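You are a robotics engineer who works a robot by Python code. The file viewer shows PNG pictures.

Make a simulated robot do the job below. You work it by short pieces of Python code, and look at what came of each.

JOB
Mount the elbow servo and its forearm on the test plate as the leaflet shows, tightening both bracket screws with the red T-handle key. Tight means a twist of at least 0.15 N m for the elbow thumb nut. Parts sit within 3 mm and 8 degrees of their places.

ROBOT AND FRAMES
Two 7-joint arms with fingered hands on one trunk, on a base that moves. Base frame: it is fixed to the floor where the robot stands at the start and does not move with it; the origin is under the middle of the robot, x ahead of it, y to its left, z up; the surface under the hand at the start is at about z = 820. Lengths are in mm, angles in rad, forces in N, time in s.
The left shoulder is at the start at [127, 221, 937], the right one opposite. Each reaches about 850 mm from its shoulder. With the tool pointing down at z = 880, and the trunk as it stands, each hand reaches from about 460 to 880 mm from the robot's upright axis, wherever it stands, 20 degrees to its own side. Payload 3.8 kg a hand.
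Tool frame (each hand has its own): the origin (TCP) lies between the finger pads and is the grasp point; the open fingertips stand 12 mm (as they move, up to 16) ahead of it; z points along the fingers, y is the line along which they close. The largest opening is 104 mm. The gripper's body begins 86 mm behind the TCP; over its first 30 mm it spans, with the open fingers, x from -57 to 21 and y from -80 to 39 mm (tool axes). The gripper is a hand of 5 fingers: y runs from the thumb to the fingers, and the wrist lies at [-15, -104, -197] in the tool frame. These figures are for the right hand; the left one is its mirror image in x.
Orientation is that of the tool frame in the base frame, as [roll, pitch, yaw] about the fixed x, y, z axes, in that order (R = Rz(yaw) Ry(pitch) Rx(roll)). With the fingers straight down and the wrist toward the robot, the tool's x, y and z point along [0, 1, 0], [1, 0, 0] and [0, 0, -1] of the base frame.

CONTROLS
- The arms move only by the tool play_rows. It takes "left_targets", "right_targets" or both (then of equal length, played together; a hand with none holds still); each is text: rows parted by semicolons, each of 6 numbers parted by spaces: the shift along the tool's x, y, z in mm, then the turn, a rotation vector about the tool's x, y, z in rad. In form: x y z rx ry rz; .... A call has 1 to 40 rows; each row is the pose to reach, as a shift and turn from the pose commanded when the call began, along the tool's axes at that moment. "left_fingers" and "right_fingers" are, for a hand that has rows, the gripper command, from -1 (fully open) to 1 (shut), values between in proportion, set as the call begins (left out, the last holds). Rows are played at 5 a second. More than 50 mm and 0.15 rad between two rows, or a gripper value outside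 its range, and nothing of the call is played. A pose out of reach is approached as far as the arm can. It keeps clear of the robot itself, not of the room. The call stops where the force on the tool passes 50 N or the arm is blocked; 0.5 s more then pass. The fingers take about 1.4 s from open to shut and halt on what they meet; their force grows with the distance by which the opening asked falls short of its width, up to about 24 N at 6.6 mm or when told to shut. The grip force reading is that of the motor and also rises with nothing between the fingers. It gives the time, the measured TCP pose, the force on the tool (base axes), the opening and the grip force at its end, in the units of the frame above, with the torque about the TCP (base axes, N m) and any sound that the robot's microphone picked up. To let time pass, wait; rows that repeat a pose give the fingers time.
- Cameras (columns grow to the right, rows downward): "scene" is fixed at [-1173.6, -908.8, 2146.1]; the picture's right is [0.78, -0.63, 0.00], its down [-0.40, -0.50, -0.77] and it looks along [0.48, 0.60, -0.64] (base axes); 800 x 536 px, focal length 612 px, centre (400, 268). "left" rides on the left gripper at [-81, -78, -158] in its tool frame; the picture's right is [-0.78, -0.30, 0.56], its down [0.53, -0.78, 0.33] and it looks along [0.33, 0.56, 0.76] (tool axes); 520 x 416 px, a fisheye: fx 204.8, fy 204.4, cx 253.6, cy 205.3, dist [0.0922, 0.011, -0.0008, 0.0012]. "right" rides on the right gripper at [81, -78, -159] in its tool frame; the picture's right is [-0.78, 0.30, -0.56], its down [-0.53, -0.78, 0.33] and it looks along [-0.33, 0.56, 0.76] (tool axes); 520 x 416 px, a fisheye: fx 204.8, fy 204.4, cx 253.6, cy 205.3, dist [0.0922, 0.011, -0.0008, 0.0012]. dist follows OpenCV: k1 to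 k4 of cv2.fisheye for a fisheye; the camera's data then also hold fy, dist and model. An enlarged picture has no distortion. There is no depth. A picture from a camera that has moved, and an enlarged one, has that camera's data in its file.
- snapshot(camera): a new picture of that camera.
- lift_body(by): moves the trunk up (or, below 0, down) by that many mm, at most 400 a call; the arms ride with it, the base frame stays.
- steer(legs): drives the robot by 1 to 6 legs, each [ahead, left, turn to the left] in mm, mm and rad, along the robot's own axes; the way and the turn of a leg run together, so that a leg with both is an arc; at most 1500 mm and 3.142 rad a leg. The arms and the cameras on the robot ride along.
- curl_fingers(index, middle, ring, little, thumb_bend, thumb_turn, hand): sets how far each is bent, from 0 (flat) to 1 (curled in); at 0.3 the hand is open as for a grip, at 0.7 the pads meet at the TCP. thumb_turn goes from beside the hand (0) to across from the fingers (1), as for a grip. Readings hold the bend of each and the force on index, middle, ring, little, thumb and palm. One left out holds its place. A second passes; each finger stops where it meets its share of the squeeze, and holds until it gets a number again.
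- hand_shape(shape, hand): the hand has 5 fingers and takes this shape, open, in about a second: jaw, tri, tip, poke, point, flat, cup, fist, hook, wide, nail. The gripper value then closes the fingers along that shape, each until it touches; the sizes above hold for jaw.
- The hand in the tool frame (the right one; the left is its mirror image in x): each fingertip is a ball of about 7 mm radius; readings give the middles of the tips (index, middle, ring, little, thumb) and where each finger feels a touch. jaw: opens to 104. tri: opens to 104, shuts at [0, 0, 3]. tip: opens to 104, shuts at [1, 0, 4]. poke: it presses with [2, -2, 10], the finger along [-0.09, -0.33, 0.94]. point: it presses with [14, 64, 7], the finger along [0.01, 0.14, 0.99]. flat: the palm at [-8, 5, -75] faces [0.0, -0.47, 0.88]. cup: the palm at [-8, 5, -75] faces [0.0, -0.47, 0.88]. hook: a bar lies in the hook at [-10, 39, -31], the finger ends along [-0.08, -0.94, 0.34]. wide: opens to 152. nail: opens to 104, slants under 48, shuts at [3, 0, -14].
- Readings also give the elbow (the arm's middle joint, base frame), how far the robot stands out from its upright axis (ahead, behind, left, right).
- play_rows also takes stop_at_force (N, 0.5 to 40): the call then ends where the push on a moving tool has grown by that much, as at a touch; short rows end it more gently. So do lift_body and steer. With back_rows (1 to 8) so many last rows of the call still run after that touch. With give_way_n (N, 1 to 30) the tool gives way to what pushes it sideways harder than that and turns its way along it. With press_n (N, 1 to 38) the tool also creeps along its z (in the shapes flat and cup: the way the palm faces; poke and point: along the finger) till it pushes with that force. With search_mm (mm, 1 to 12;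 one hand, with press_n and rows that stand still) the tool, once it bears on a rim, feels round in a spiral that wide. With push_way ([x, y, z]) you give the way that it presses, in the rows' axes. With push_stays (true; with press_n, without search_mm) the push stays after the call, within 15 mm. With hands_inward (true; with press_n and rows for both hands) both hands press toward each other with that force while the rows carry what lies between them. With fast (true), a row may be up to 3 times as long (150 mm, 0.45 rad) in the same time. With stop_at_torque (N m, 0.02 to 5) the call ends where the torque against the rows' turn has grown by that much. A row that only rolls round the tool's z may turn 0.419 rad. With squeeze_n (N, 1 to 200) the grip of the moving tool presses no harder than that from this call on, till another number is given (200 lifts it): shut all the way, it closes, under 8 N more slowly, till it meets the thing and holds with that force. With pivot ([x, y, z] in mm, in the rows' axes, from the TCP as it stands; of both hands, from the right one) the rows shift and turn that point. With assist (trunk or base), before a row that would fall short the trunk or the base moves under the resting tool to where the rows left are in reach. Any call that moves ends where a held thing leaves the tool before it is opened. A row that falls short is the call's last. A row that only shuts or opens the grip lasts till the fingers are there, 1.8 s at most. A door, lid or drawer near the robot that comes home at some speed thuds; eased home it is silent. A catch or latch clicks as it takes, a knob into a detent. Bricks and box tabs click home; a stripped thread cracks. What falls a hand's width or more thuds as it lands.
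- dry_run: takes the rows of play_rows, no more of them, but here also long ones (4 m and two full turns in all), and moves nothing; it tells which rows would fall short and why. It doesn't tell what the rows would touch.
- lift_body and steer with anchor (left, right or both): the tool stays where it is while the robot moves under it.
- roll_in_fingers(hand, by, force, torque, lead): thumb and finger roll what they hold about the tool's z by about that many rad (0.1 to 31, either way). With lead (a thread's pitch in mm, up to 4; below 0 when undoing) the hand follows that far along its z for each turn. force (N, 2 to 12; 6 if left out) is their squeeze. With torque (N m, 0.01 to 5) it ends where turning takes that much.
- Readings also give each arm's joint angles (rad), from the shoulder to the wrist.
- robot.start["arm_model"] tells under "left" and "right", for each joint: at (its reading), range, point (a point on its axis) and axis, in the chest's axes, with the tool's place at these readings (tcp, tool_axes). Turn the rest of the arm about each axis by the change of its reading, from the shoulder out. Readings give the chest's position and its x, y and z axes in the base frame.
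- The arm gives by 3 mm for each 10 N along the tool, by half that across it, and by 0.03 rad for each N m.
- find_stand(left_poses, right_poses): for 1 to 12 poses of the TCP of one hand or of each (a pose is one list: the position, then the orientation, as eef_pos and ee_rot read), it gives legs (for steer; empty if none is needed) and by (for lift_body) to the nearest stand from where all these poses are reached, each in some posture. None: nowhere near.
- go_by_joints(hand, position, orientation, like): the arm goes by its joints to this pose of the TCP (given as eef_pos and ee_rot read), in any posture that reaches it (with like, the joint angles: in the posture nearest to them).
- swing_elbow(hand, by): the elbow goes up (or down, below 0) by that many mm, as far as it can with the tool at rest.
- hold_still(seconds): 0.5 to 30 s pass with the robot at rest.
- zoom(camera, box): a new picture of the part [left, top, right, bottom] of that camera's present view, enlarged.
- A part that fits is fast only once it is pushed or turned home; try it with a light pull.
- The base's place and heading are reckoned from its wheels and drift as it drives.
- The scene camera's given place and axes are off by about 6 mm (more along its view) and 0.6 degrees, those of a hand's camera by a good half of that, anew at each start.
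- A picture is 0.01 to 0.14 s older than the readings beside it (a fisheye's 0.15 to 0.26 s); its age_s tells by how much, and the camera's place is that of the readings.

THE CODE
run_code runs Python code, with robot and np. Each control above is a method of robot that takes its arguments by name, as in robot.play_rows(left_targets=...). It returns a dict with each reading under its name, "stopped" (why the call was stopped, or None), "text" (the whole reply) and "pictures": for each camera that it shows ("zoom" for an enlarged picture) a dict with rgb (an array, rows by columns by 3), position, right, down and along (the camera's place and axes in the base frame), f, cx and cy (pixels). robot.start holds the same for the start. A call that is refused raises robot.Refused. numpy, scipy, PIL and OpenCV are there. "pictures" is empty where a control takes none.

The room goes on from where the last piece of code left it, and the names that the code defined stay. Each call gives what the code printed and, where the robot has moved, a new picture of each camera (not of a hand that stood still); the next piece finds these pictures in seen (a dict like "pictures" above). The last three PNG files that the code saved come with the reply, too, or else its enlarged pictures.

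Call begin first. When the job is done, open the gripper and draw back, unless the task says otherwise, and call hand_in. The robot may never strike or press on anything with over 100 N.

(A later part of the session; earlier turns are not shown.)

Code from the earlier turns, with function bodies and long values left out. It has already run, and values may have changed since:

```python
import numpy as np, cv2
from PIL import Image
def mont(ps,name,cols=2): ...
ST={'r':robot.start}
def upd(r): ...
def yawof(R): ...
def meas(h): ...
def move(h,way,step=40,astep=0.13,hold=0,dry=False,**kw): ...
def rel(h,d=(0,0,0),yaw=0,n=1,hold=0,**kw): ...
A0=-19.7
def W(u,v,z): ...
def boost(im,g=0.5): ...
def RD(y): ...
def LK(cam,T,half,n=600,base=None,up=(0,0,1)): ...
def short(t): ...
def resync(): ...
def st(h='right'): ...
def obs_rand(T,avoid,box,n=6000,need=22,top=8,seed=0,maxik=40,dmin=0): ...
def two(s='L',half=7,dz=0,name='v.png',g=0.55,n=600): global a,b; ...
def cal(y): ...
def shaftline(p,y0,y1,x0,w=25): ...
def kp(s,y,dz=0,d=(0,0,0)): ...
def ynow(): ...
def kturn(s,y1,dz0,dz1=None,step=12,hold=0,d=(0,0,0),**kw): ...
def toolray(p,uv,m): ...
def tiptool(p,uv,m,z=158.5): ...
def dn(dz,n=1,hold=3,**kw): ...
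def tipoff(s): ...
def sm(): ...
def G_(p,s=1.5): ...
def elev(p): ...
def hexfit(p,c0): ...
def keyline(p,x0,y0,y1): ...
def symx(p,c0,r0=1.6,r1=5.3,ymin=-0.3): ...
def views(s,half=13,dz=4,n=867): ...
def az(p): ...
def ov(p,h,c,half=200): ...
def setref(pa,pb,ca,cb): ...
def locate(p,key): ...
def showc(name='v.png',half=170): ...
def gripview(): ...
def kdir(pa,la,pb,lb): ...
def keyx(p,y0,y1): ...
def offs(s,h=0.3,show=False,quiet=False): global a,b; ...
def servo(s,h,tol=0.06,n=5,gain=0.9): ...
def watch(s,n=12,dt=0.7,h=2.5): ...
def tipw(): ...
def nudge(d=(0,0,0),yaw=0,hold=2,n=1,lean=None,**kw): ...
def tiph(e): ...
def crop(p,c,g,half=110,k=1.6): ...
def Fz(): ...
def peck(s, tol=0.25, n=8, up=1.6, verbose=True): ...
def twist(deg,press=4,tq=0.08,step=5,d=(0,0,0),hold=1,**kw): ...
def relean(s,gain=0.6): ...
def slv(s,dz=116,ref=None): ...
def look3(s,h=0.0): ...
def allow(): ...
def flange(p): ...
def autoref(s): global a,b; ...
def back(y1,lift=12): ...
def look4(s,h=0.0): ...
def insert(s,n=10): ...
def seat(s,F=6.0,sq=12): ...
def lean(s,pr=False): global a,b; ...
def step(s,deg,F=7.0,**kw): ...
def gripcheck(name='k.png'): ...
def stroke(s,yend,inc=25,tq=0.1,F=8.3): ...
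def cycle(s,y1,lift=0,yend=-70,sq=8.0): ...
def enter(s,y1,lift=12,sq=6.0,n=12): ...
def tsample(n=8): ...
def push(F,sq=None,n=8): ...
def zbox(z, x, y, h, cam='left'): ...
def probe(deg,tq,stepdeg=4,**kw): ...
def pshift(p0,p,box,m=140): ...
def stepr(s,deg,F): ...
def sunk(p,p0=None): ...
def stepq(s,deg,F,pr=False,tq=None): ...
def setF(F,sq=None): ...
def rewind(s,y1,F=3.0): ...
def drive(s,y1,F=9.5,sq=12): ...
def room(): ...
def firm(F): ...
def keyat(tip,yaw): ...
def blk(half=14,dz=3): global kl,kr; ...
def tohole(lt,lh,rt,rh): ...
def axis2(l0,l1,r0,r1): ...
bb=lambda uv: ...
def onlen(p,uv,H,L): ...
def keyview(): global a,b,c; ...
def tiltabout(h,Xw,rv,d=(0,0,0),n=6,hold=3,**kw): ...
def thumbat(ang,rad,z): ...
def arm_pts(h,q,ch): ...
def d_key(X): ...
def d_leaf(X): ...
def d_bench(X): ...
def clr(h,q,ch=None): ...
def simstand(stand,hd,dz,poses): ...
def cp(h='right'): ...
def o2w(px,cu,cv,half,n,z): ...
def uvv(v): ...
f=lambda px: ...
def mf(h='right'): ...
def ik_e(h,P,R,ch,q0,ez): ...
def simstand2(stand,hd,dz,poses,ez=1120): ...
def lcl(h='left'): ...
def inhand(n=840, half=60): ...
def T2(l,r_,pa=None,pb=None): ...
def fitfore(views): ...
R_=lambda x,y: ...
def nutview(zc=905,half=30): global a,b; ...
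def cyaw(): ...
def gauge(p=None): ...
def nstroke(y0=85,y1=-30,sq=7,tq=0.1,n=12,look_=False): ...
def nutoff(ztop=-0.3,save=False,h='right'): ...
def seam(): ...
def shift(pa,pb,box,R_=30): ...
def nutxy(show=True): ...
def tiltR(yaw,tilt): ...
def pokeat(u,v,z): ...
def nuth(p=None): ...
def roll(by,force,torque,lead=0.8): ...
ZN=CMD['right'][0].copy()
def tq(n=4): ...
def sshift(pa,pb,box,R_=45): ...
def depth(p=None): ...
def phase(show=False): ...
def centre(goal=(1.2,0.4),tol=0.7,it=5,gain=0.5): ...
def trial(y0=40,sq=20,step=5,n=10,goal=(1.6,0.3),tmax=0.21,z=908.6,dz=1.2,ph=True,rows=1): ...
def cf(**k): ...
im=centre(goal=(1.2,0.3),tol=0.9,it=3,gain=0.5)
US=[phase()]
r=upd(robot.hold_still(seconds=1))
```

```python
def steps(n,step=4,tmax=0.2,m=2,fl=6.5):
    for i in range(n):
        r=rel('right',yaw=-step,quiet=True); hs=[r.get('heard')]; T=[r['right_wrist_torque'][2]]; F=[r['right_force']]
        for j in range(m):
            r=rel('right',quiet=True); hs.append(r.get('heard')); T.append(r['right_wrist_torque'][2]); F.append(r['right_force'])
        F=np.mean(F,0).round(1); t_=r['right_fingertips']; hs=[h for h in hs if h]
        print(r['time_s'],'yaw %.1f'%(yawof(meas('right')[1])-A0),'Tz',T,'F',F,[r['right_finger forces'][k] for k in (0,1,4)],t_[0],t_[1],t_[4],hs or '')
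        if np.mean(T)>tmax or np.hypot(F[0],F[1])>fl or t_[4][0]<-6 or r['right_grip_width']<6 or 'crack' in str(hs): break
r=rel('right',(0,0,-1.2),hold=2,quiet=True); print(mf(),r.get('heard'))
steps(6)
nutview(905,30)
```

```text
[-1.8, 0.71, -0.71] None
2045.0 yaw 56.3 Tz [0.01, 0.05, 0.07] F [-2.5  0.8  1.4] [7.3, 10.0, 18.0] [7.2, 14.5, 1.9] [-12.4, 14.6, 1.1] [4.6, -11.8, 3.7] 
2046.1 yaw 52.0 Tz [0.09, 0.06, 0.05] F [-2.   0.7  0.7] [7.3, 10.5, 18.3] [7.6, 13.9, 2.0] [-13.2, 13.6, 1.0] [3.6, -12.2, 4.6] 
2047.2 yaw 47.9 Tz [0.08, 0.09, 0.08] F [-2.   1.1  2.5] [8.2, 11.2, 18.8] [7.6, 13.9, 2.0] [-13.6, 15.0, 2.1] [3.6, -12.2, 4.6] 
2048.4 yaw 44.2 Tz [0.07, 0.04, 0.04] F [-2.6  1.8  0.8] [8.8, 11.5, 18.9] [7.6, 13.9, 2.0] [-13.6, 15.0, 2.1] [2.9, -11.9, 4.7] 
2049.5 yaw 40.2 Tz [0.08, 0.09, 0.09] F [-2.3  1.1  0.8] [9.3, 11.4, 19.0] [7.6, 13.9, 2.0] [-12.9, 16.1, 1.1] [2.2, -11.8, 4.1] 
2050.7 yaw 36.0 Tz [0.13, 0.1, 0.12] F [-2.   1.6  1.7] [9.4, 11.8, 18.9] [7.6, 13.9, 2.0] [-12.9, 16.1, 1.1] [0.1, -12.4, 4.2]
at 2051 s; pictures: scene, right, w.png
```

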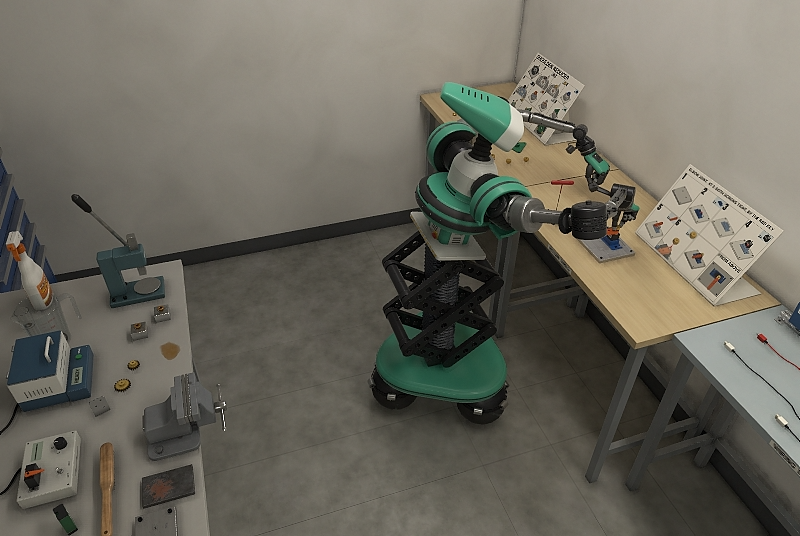

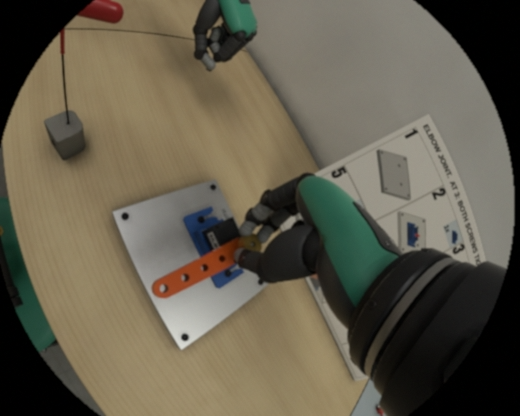

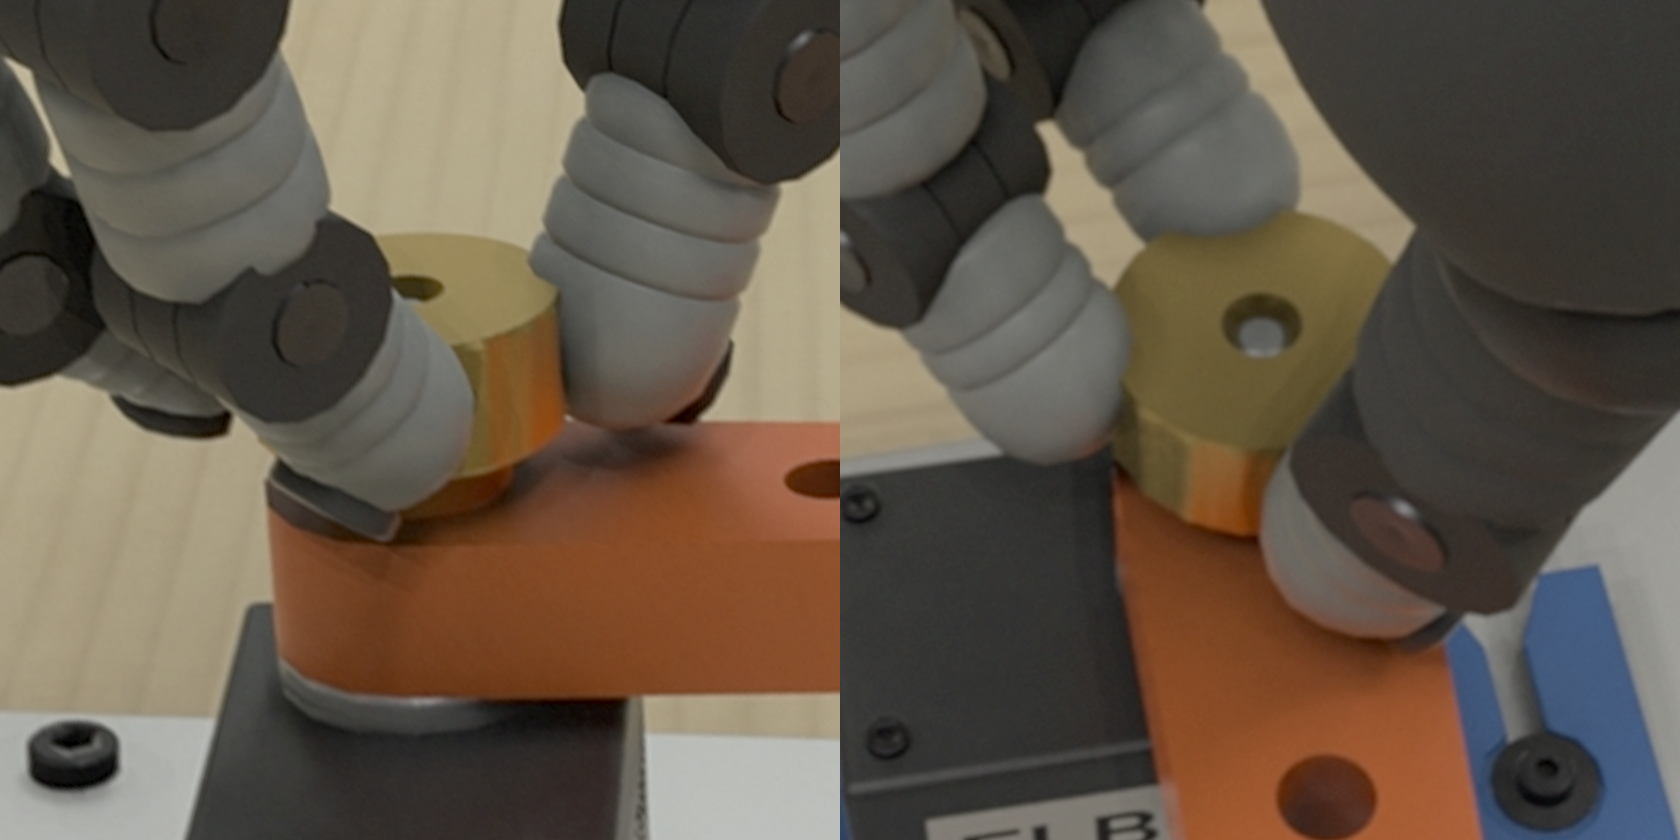

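```python
cf(thumb_turn=0.93); print(tq(5),mf())
steps(2)
cf(thumb_turn=0.905); print(tq(5),mf())
nutview(905,30)
```

```text
2051.8 F [6.3, 1.2, 0.1] T [0.01, 0.01, 0.02] ff [0.0, 4.3, 0.0, 0.0, 0.1, 0.0] bend [0.71, 0.72, 0.95, 0.96, 0.78, 0.96] [6.0, 8.4, 1.2] [-11.6, 5.1, -2.0] [14.5, 8.4, -3.3]  
[ 0.02 -0.01  0.01] [5.4, 0.85, -0.68]
2054.4 yaw 32.4 Tz [0.03, 0.05, 0.06] F [6.  0.3 0.1] [0.0, 4.8, 0.0] [5.4, 7.1, 0.9] [-11.6, 5.1, -2.0] [14.5, 8.4, -3.3] 
2055.3 F [6.0, -0.4, -0.3] T [0.02, 0.01, 0.03] ff [0.0, 4.7, 0.0, 0.0, 0.1, 0.0] bend [0.71, 0.72, 0.95, 0.96, 0.78, 0.96] [5.4, 7.1, 0.9] [-11.8, 5.3, -2.4] [14.5, 8.4, -3.3]  
[ 0.01 -0.01  0.04] [5.06, 0.68, -0.51]
at 2057 s; pictures: scene, right, w.png
```

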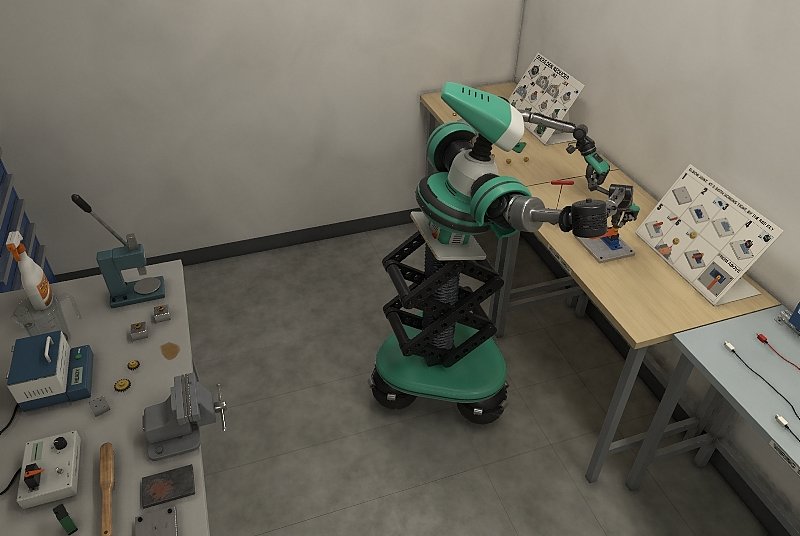

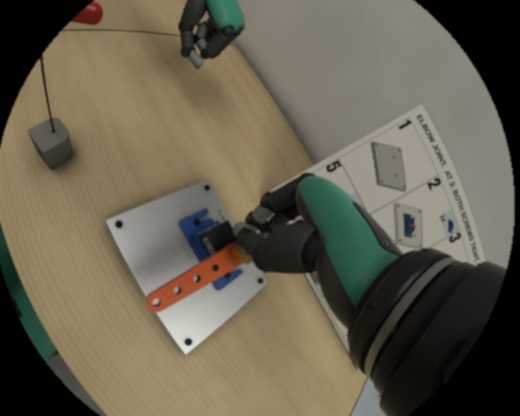

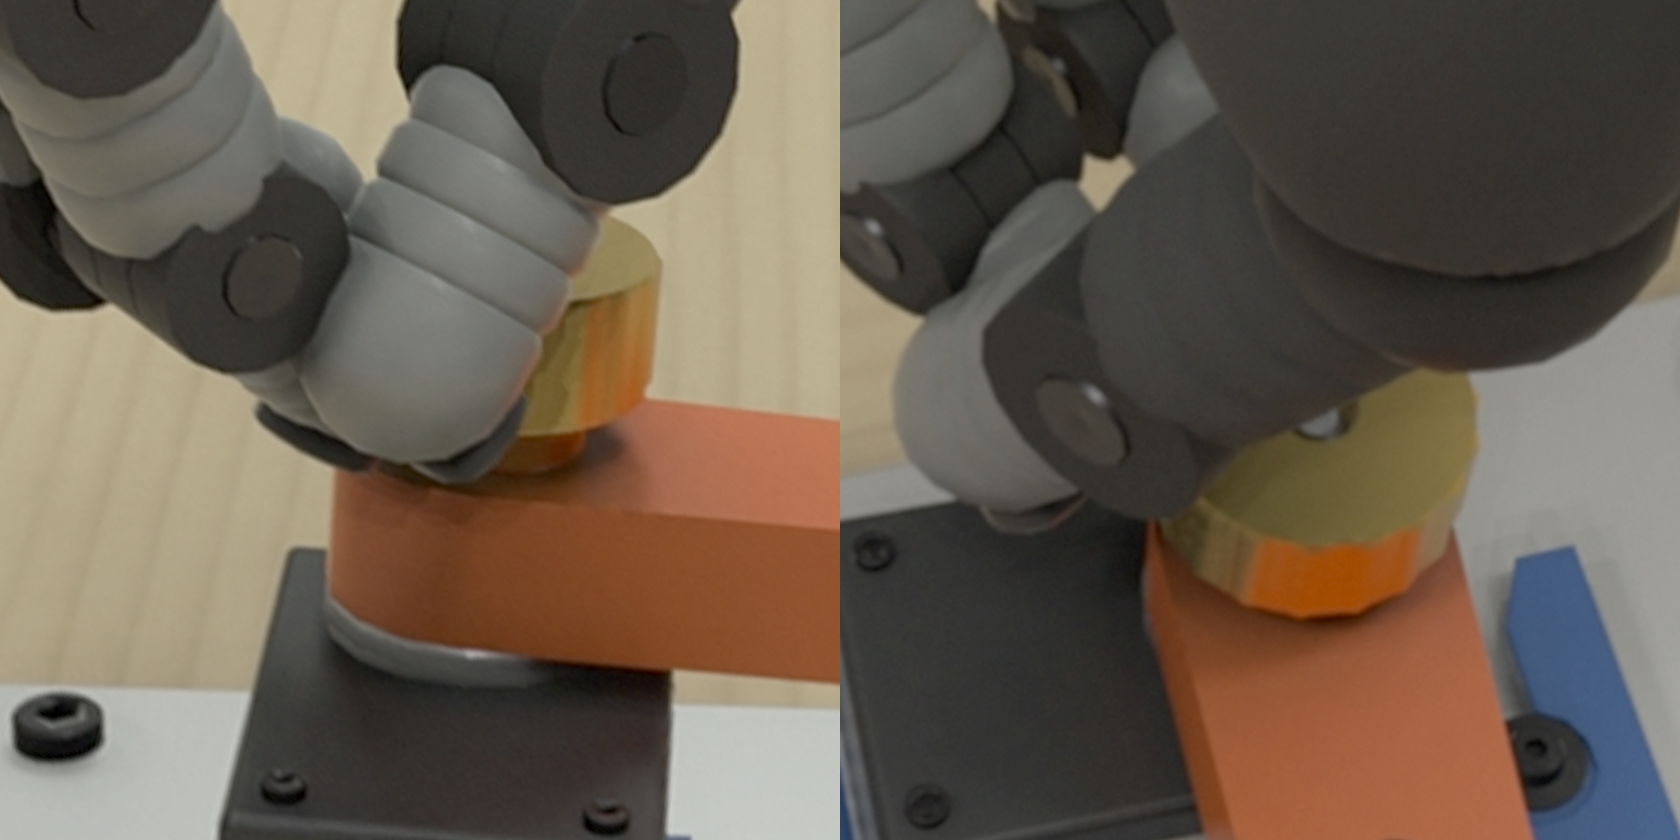

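```python
cf(thumb_turn=0.87)
cf(index=0.5,middle=0.5,thumb_bend=0.5)
cf(thumb_turn=1.0)
r=upd(robot.hold_still(seconds=1)); print(r.get('heard'))
US.append(phase()); p=seam(); nutview(905,30)
Image.fromarray(np.vstack([u[20:290] for u in (US[0],US[-1])])).save('u.png')
```

```text
2057.8 F [7.4, 1.3, -1.2] T [-0.04, -0.02, 0.04] ff [5.6, 4.7, 0.0, 0.0, 0.0, 0.0] bend [0.72, 0.72, 0.95, 0.96, 0.8, 0.94] [6.7, 7.2, 0.3] [-10.4, 5.3, -2.8] [15.6, 9.8, -5.9]  
2059.1 F [-0.3, -0.5, 0.4] T [-0.02, 0.01, 0.03] ff [0.1, 0.0, 0.1, 0.0, 0.0, 0.0] bend [0.54, 0.52, 0.95, 0.96, 0.54, 0.9] [4.8, 29.7, 1.2] [-12.1, 32.5, 1.4] [18.4, -36.3, 2.2]  
2060.0 F [-0.1, 0.6, 0.5] T [0.01, -0.01, 0.01] ff [0.1, 0.1, 0.1, 0.0, 0.1, 0.0] bend [0.5, 0.5, 0.95, 0.96, 0.5, 1.0] [6.2, 33.9, 4.5] [-10.8, 33.4, 3.3] [0.3, -34.6, 3.7]  
None
   phase [(np.float64(8.7), np.float64(0.2)), (np.float64(6.1), np.float64(1.8)), (np.float64(3.3), np.float64(3.5))] nut in tool [1.6 2.4]
    servo back (np.int64(8), np.int64(2)) front (np.int64(8), np.int64(1)) bracket (np.int64(8), np.int64(0)) plate (np.int64(6), np.int64(-1))
at 2061 s; pictures: scene, right, w.png, u.png
```

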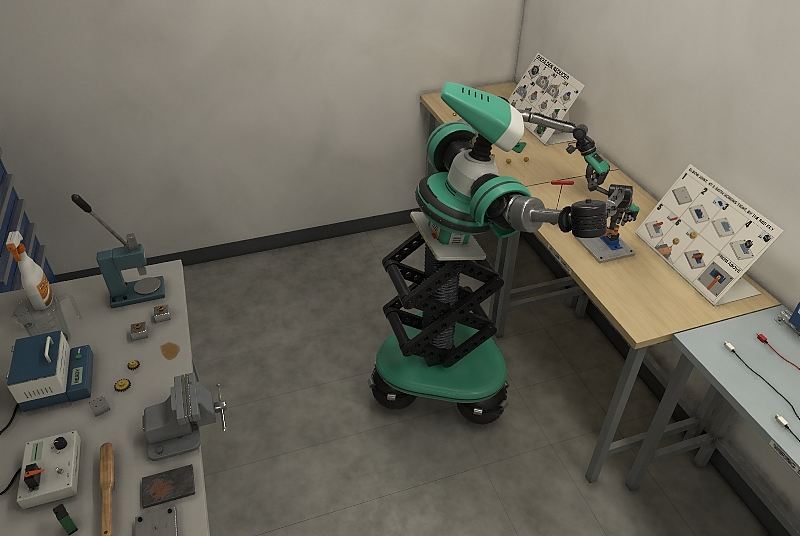

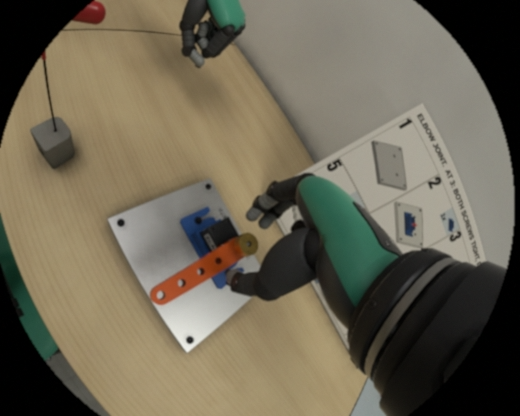

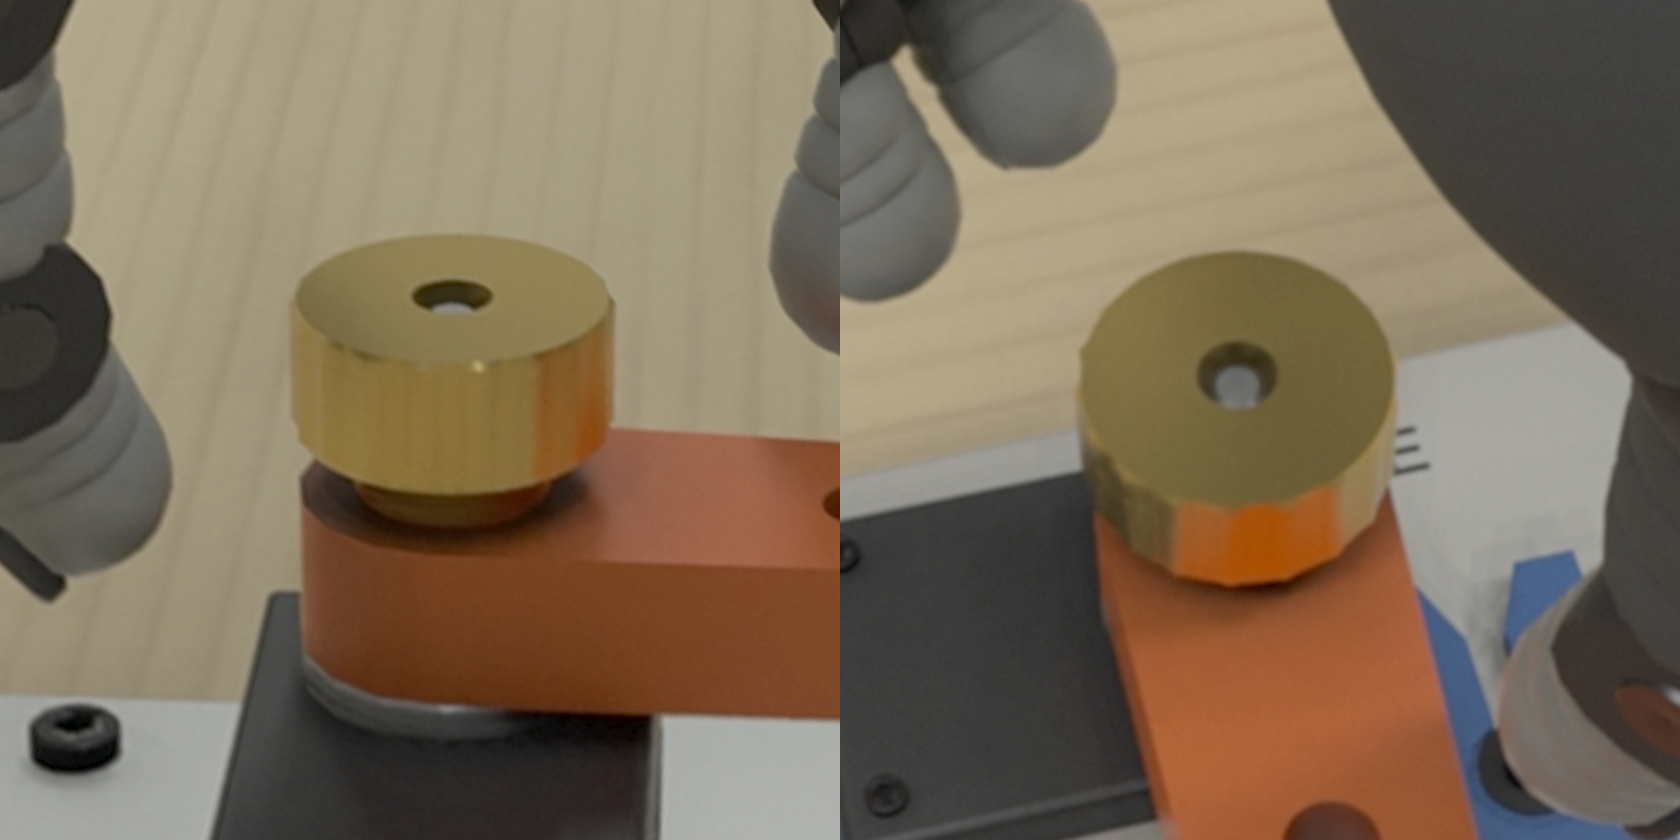

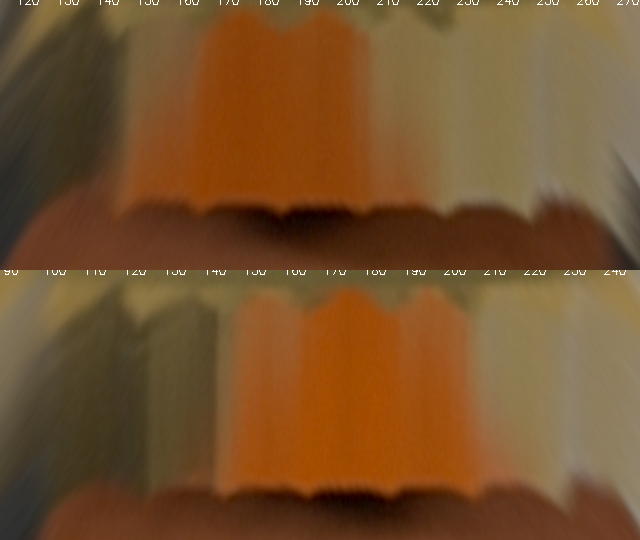

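```python
resync(); rel('right',(0,0,52),n=4,quiet=True); move('right',(np.r_[ZN[:2],960],RD(60)),hold=1,k=0,quiet=True)
r=upd(robot.hand_shape(shape='tip',hand='right')); r=rel('right',hold=6,fingers=0.25,squeeze_n=200); print(r['right_fingertips'])
move('right',(np.r_[ZN[:2],908.4],RD(60)),step=8,hold=4,k=0,stop_at_force=3)
im=centre(goal=(1.0,0.3),tol=0.8,it=4,gain=0.4); US=[phase()]; nutview(905,30)
```

```text
t2067.1 right [502.4 -48.3 958.2] yaw 37.4 z [-0.002, -0.003, -1.0] F [-0.1, 0.1, 0.8] T [0.01, 0.0, -0.01] w 36.1 g 0.1 ff [0.0, 0.0, 0.0, 0.0, 0.0, 0.0]
   err [ 1.9  2.  -1.8] [-3.   2.2 -8.1]
[[0.5, 25.8, 4.0], [-9.3, -3.3, -47.5], [-24.6, -6.6, -55.5], [-36.5, -8.4, -62.0], [-0.1, -26.9, 3.2]]
t2070.1 right [501.2 -49.8 908.7] yaw 37.4 z [-0.002, -0.003, -1.0] F [-0.5, 0.5, 0.2] T [-0.01, 0.0, 0.01] w 36.1 g 0.1 ff [0.0, 0.0, 0.1, 0.1, 0.0, 0.0]
   err [0.7 0.5 0.3] [-3.   2.2 -8.1]
   nut in tool [2.85 2.45] r 11.1 score 38
   nut in tool [2.45 1.65] r 11.1 score 38
   nut in tool [1.75 1.85] r 11.3 score 38
   nut in tool [ 0.05 -0.35] r 11.2 score 38
   phase [(np.float64(8.5), np.float64(1.1)), (np.float64(6.4), np.float64(1.3)), (np.float64(3.2), np.float64(3.9))] nut in tool [0.8 2. ]
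at 2075 s; pictures: scene, right, w.png
```

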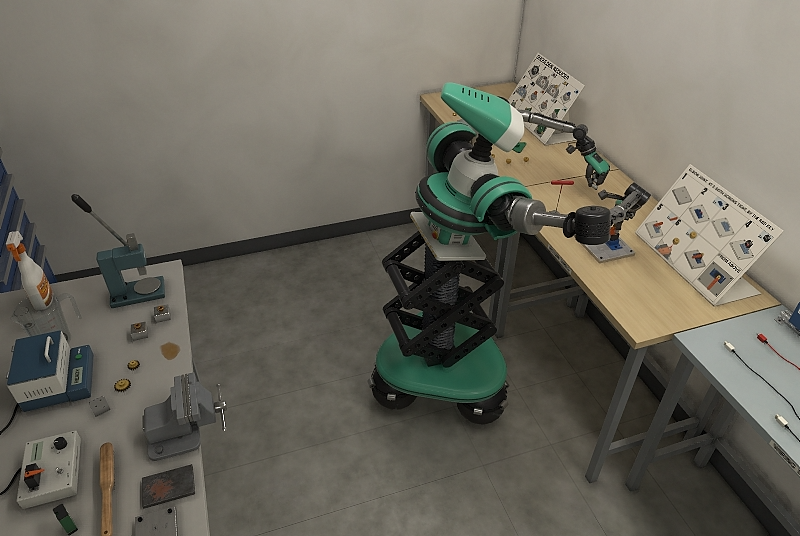

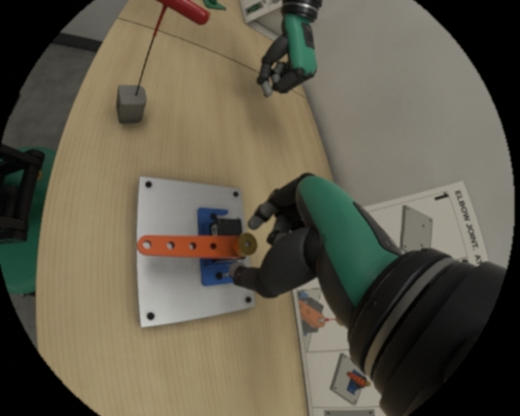

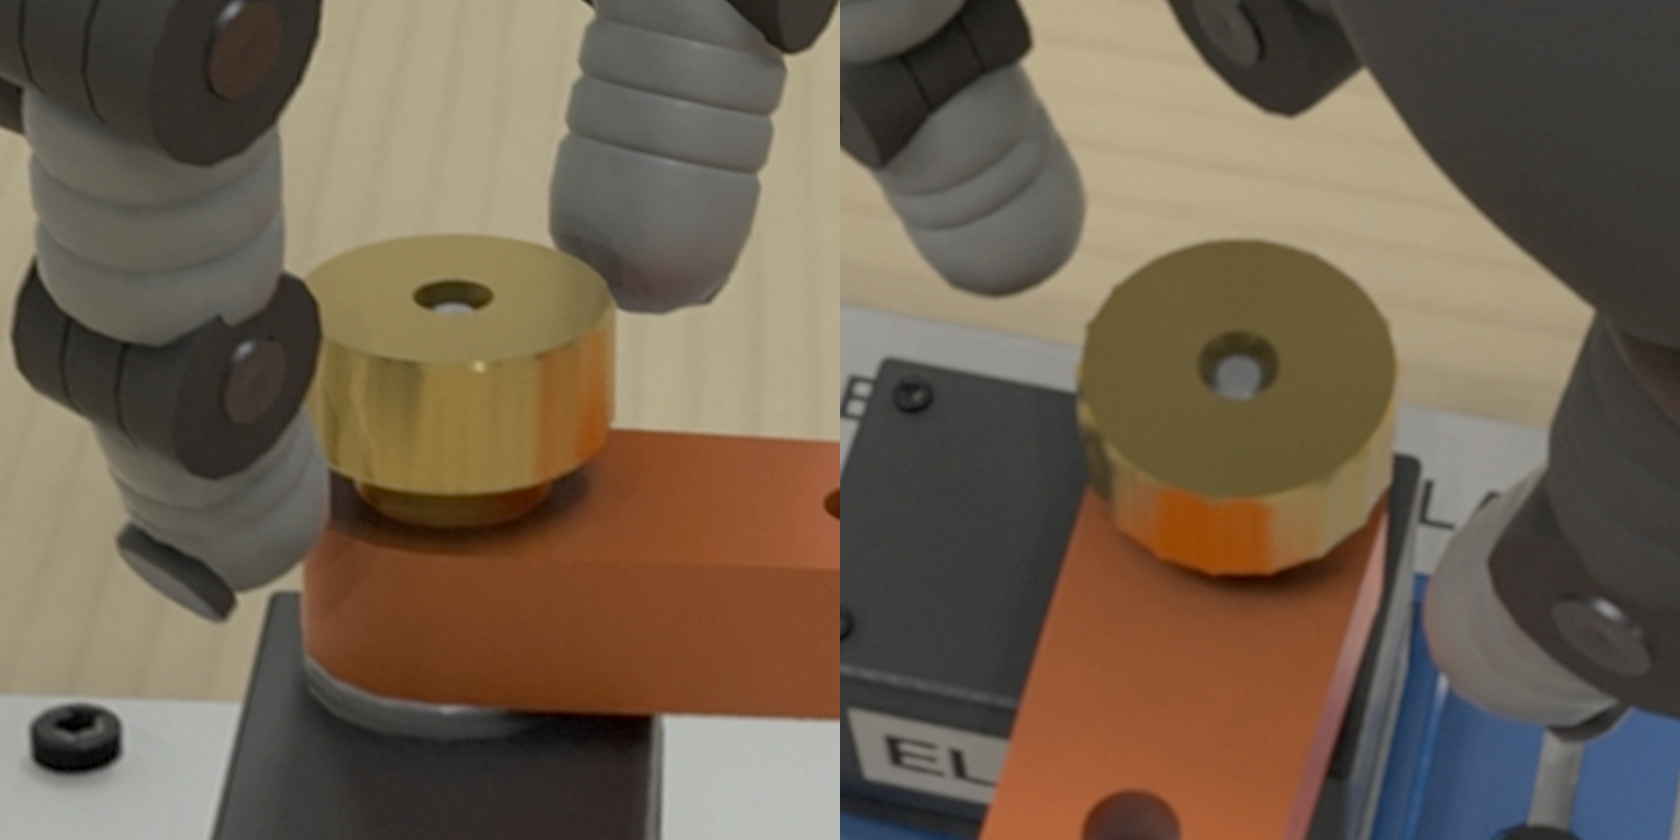

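```python
r=roll(1.2,12,0.2,0.8); print(r.get('heard'))
US.append(phase()); p=seam(); nutview(905,30)
```

```text
['time_s: 2083.8', 'right_eef_pos: [502.3, -47.7, 907.1]', 'right_force: [-0.4, -0.8, 0.6]', 'right_mean force: [0.09, 0.59, 0.19]', 'right_wrist_torque: [0.01, 0.01, 0.0]', 'right_grip_width: 25.1', 'right_gripper_force: 0.1', 'right_finger forces: [0.0, 0.0, 0.1, 0.0, 0.0, 0.0]', 'right_fingertips: [[5.9, 18.5, 3.6], [-8.6, -3.6, -49.9], [-25.5, -6.0, -57.8], [-36.5, -7.5, -64.8], [-5.9, -21.9, 3.0]]', 'fingers rolled: 1.152', 'strokes: 3']
None
   phase [(np.float64(7.9), np.float64(0.7)), (np.float64(6.2), np.float64(1.3)), (np.float64(3.1), np.float64(4.5))] nut in tool [0.8 0.8]
    servo back (np.int64(9), np.int64(0)) front (np.int64(9), np.int64(0)) bracket (np.int64(9), np.int64(1)) plate (np.int64(7), np.int64(-1))
at 2084 s; pictures: scene, right, w.png
```

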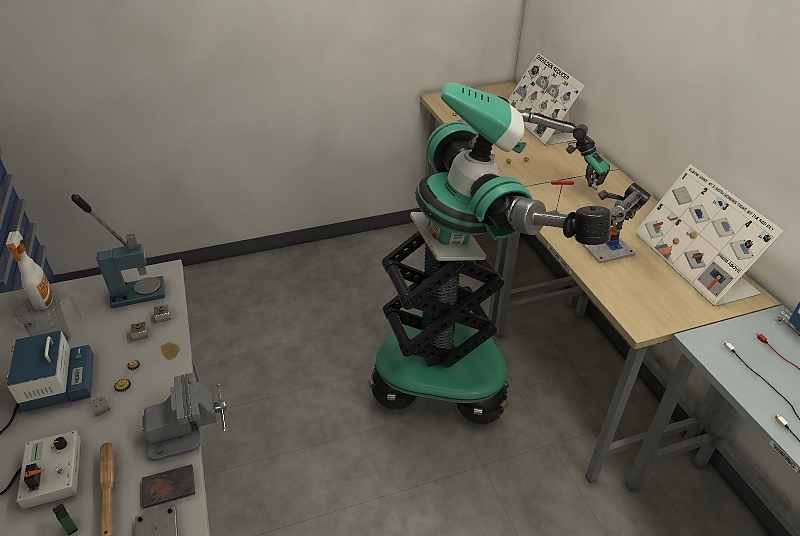

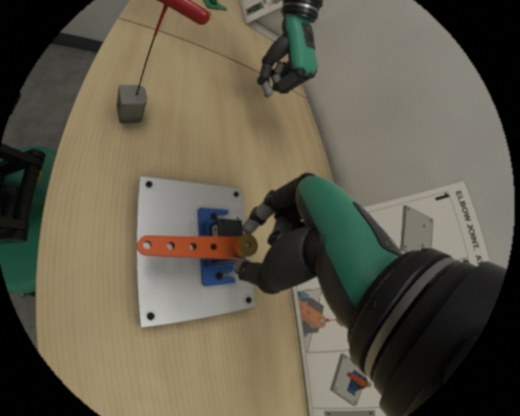

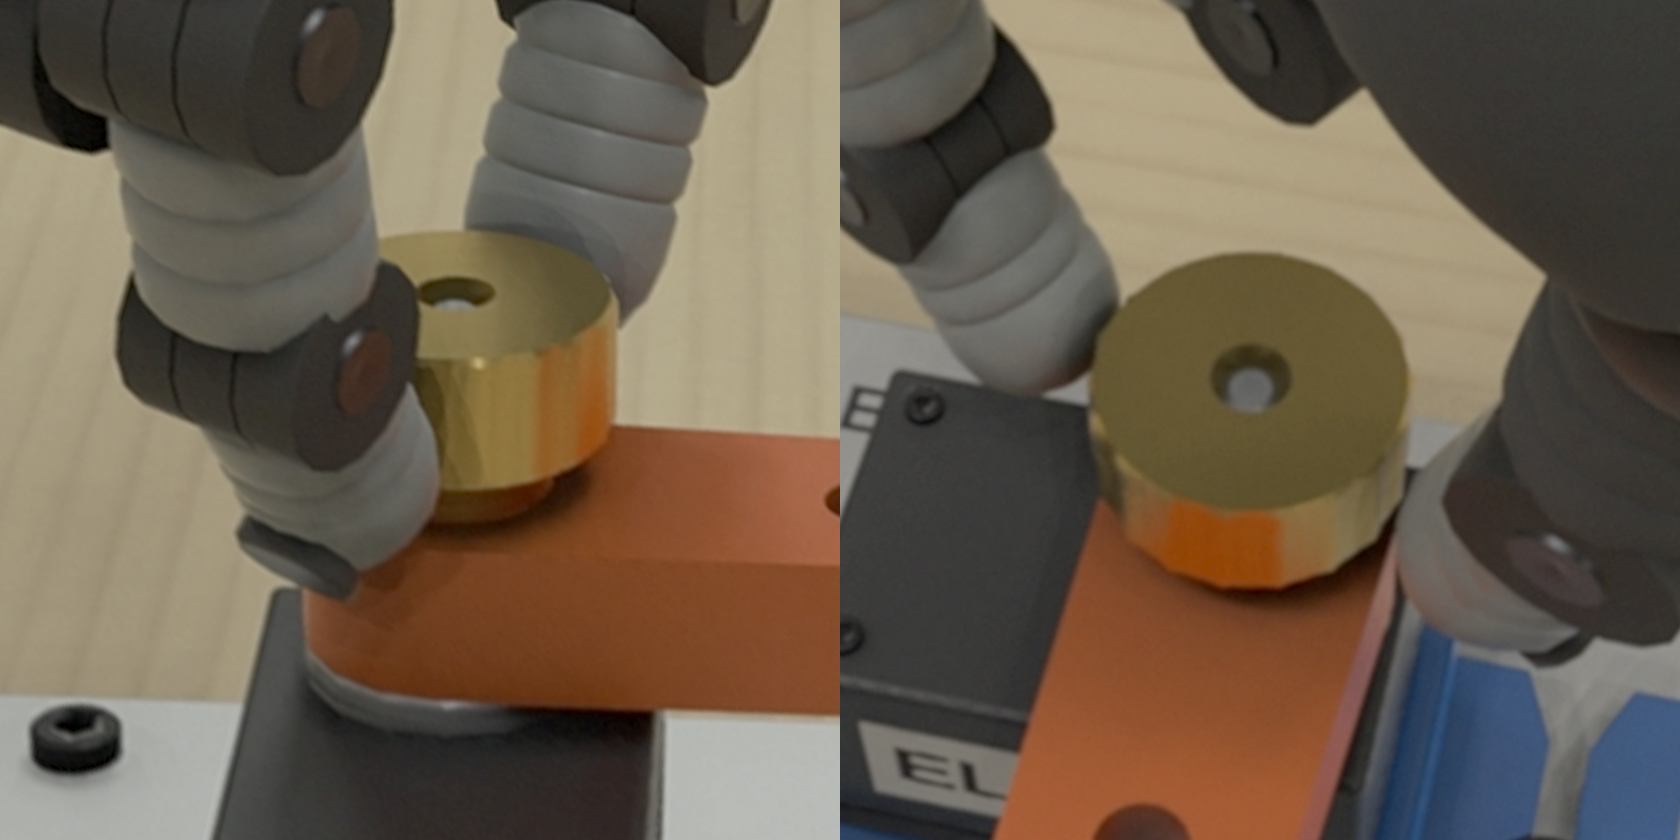

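```python
r=roll(6,12,0.18,0.8); print(r.get('heard'),r.get('stopped'))
US.append(phase()); p=seam(); nutview(905,30)
```

```text
['time_s: 2108.6', 'right_eef_pos: [502.0, -48.6, 908.3]', 'right_force: [-0.5, -0.3, 0.0]', 'right_mean force: [-0.48, -0.73, 0.16]', 'right_wrist_torque: [0.02, -0.06, -0.01]', 'right_grip_width: 23.7', 'right_gripper_force: 0.0', 'right_finger forces: [0.1, 0.1, 0.0, 0.0, 0.1, 0.1]', 'right_fingertips: [[5.5, 18.4, 4.7], [-8.6, -1.9, -51.3], [-25.2, -7.3, -59.4], [-36.8, -6.8, -65.6], [-4.8, -19.1, 3.2]]', 'fingers rolled: 6.161', 'strokes: 11']
None None
   phase [(np.float64(2.5), np.float64(1.0)), (np.float64(4.8), np.float64(1.2)), (np.float64(1.8), np.float64(4.3))] nut in tool [-0.  2.]
    servo back (np.int64(10), np.int64(0)) front (np.int64(9), np.int64(1)) bracket (np.int64(10), np.int64(1)) plate (np.int64(7), np.int64(0))
at 2109 s; pictures: scene, w.png
```

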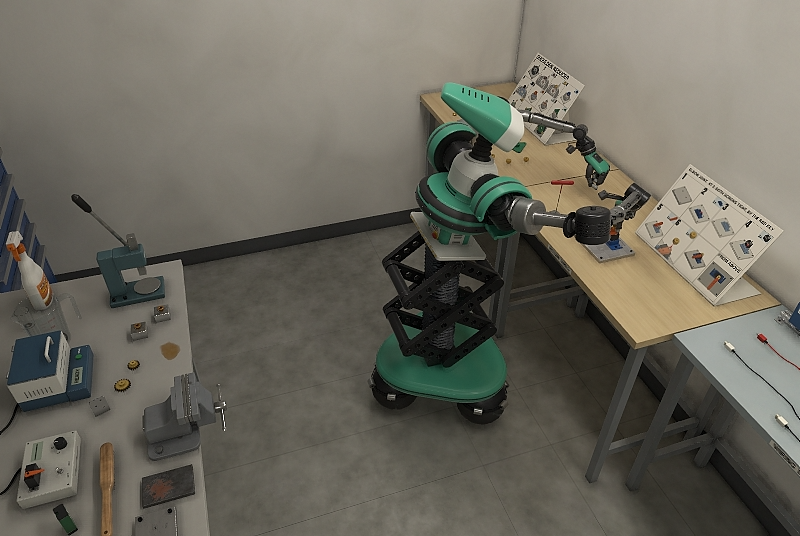

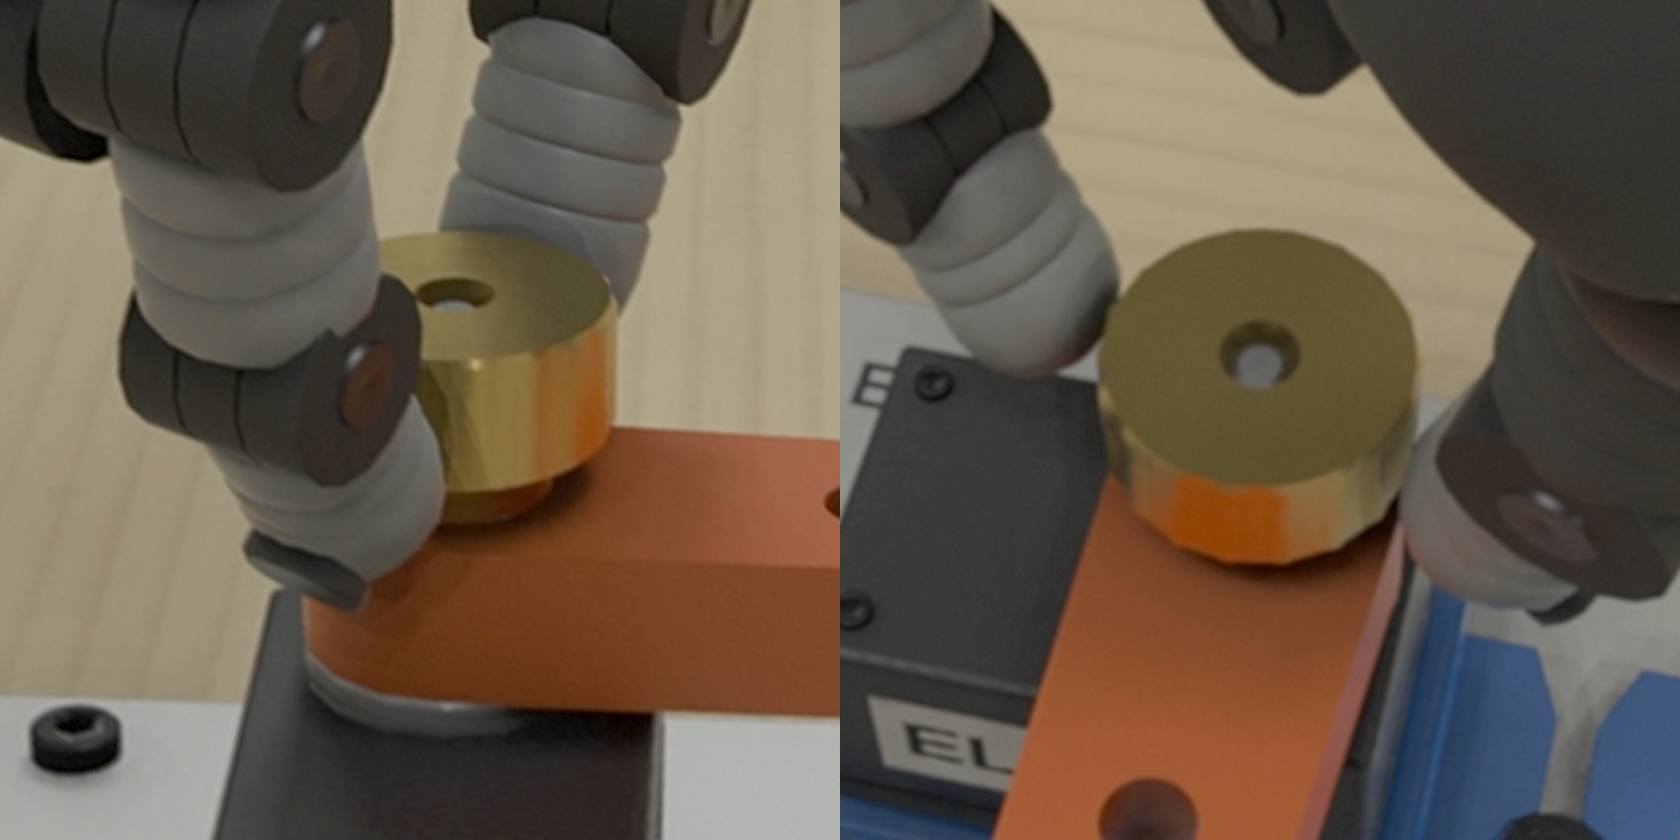

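```python
for tq_ in (0.06,0.09,0.12,0.15):
    r=upd(robot.roll_in_fingers(hand='right',by=2.0,force=12,torque=tq_,lead=0.8)); resync()
    ex=[l for l in r['text'].split('\n') if not l.startswith(('left_','trunk','robot x','stands','chest','right_'))]
    print(tq_,ex,r.get('stopped'),r.get('heard'),r['right_eef_pos'],round(yawof(meas('right')[1])-A0,1))
    US.append(phase())
    if not r.get('stopped') and len(ex)<=3: break
p=seam()
```

```text
0.06 ['time_s: 2113.9', 'fingers rolled: 0.611', 'strokes: 1', 'stopped: the twist at the wrist rose to the torque asked for'] the twist at the wrist rose to the torque asked for None [502.1, -48.5, 908.2] 59.8
   phase [(np.float64(4.1), np.float64(0.2)), (np.float64(5.9), np.float64(1.4)), (np.float64(1.7), np.float64(3.3))] nut in tool [-0.2  2.2]
0.09 ['time_s: 2121.1', 'fingers rolled: 1.204', 'strokes: 2', 'stopped: the twist at the wrist rose to the torque asked for'] the twist at the wrist rose to the torque asked for None [502.1, -48.6, 908.2] 59.8
   phase [(np.float64(5.5), np.float64(0.5)), (np.float64(5.7), np.float64(1.3)), (np.float64(1.8), np.float64(3.2))] nut in tool [-0.2  2. ]
0.12 ['time_s: 2126.2', 'fingers rolled: 0.646', 'strokes: 1', 'stopped: the twist at the wrist rose to the torque asked for'] the twist at the wrist rose to the torque asked for None [502.1, -48.6, 908.2] 59.8
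   phase [(np.float64(5.9), np.float64(1.3)), (np.float64(3.6), np.float64(1.4)), (np.float64(0.1), np.float64(3.9))] nut in tool [-0.   1.6]
0.15 ['time_s: 2168.4', 'fingers rolled: 1.868', 'strokes: 4', 'stopped: it turns too hard, or the strokes slip, at about 0.02 N m'] it turns too hard, or the strokes slip, at about 0.02 N m None [515.8, -49.6, 911.2] 81.5
   phase [(np.float64(4.3), np.float64(5.9)), (np.float64(11.4), np.float64(0.6)), (np.float64(12.8), np.float64(0.4))] nut in tool [4.8 0. ]
    servo back (np.int64(11), np.int64(2)) front (np.int64(24), np.int64(-70)) bracket (np.int64(11), np.int64(1)) plate (np.int64(6), np.int64(0))
at 2168 s; pictures: scene, right, 6182_zoom.png, 6185_zoom.png, 6187_zoom.png
```

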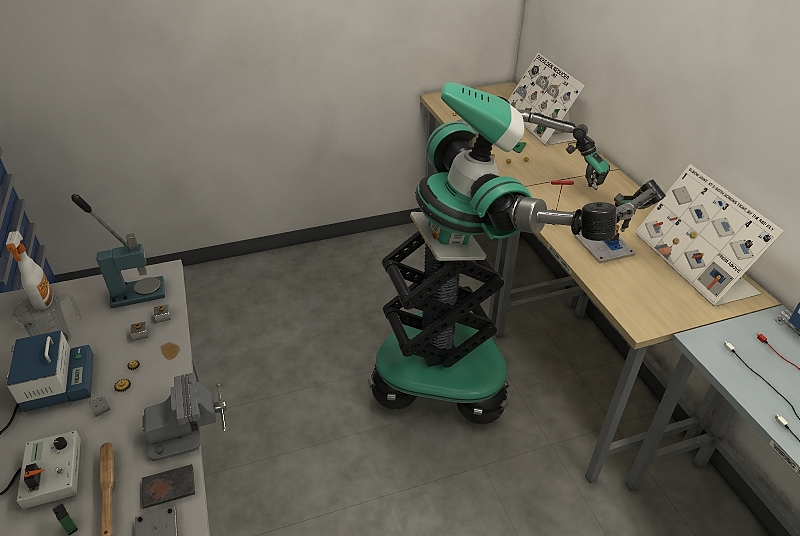

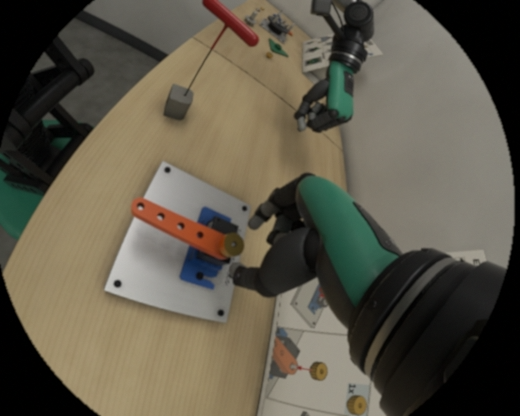

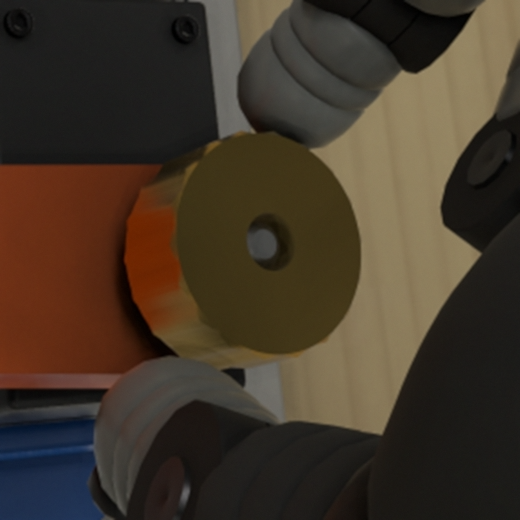

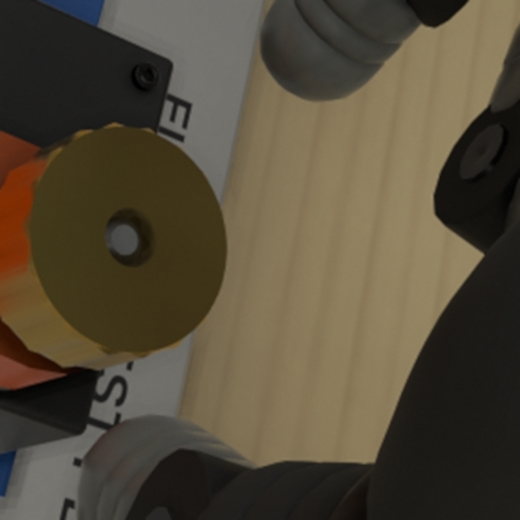

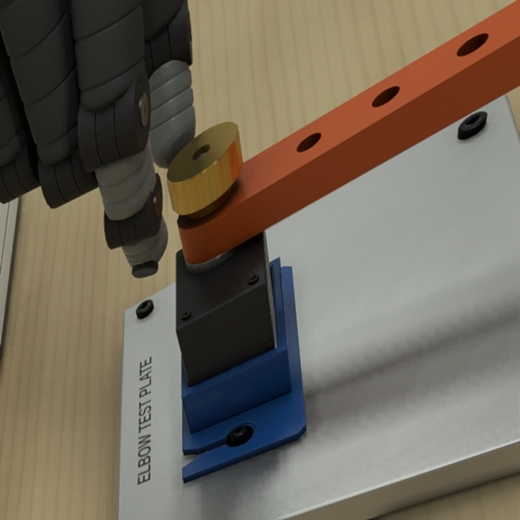

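```python
print(ST['r']['right_fingertips'],ST['r']['right_joint angles'],ST['r']['right_shape'])
resync(); rel('right',(0,0,50),n=5,hold=1)
p=seam(); a=LK('left',W(23,0,880),45,840); b=LK('right',W(10,-10,880),50,840); mont([boost(a,0.7),boost(b,0.7)],'w.png')
```

```text
[[0.0, 26.2, 3.7], [-9.0, -3.0, -46.9], [-25.0, -7.8, -55.0], [-36.0, -9.1, -62.7], [0.0, -26.5, 3.3]] [-0.895, 2.201, 1.035, 1.553, 2.416, -1.056, -1.101] tip
t2169.8 right [515.7 -48.  960.5] yaw 59.3 z [0.006, 0.004, -1.0] F [-0.9, 0.2, 0.4] T [-0.02, 0.01, -0.01] w 38.9 g 0.1 ff [0.0, 0.0, 0.1, 0.0, 0.0, 0.1]
   err [-0.1  1.6 -0.7] [-0.5 -0.9 -2. ]
    servo back (np.int64(13), np.int64(-1)) front (np.int64(26), np.int64(-69)) bracket (np.int64(13), np.int64(-1)) plate (np.int64(7), np.int64(-2))
at 2170 s; pictures: scene, right, w.png
```

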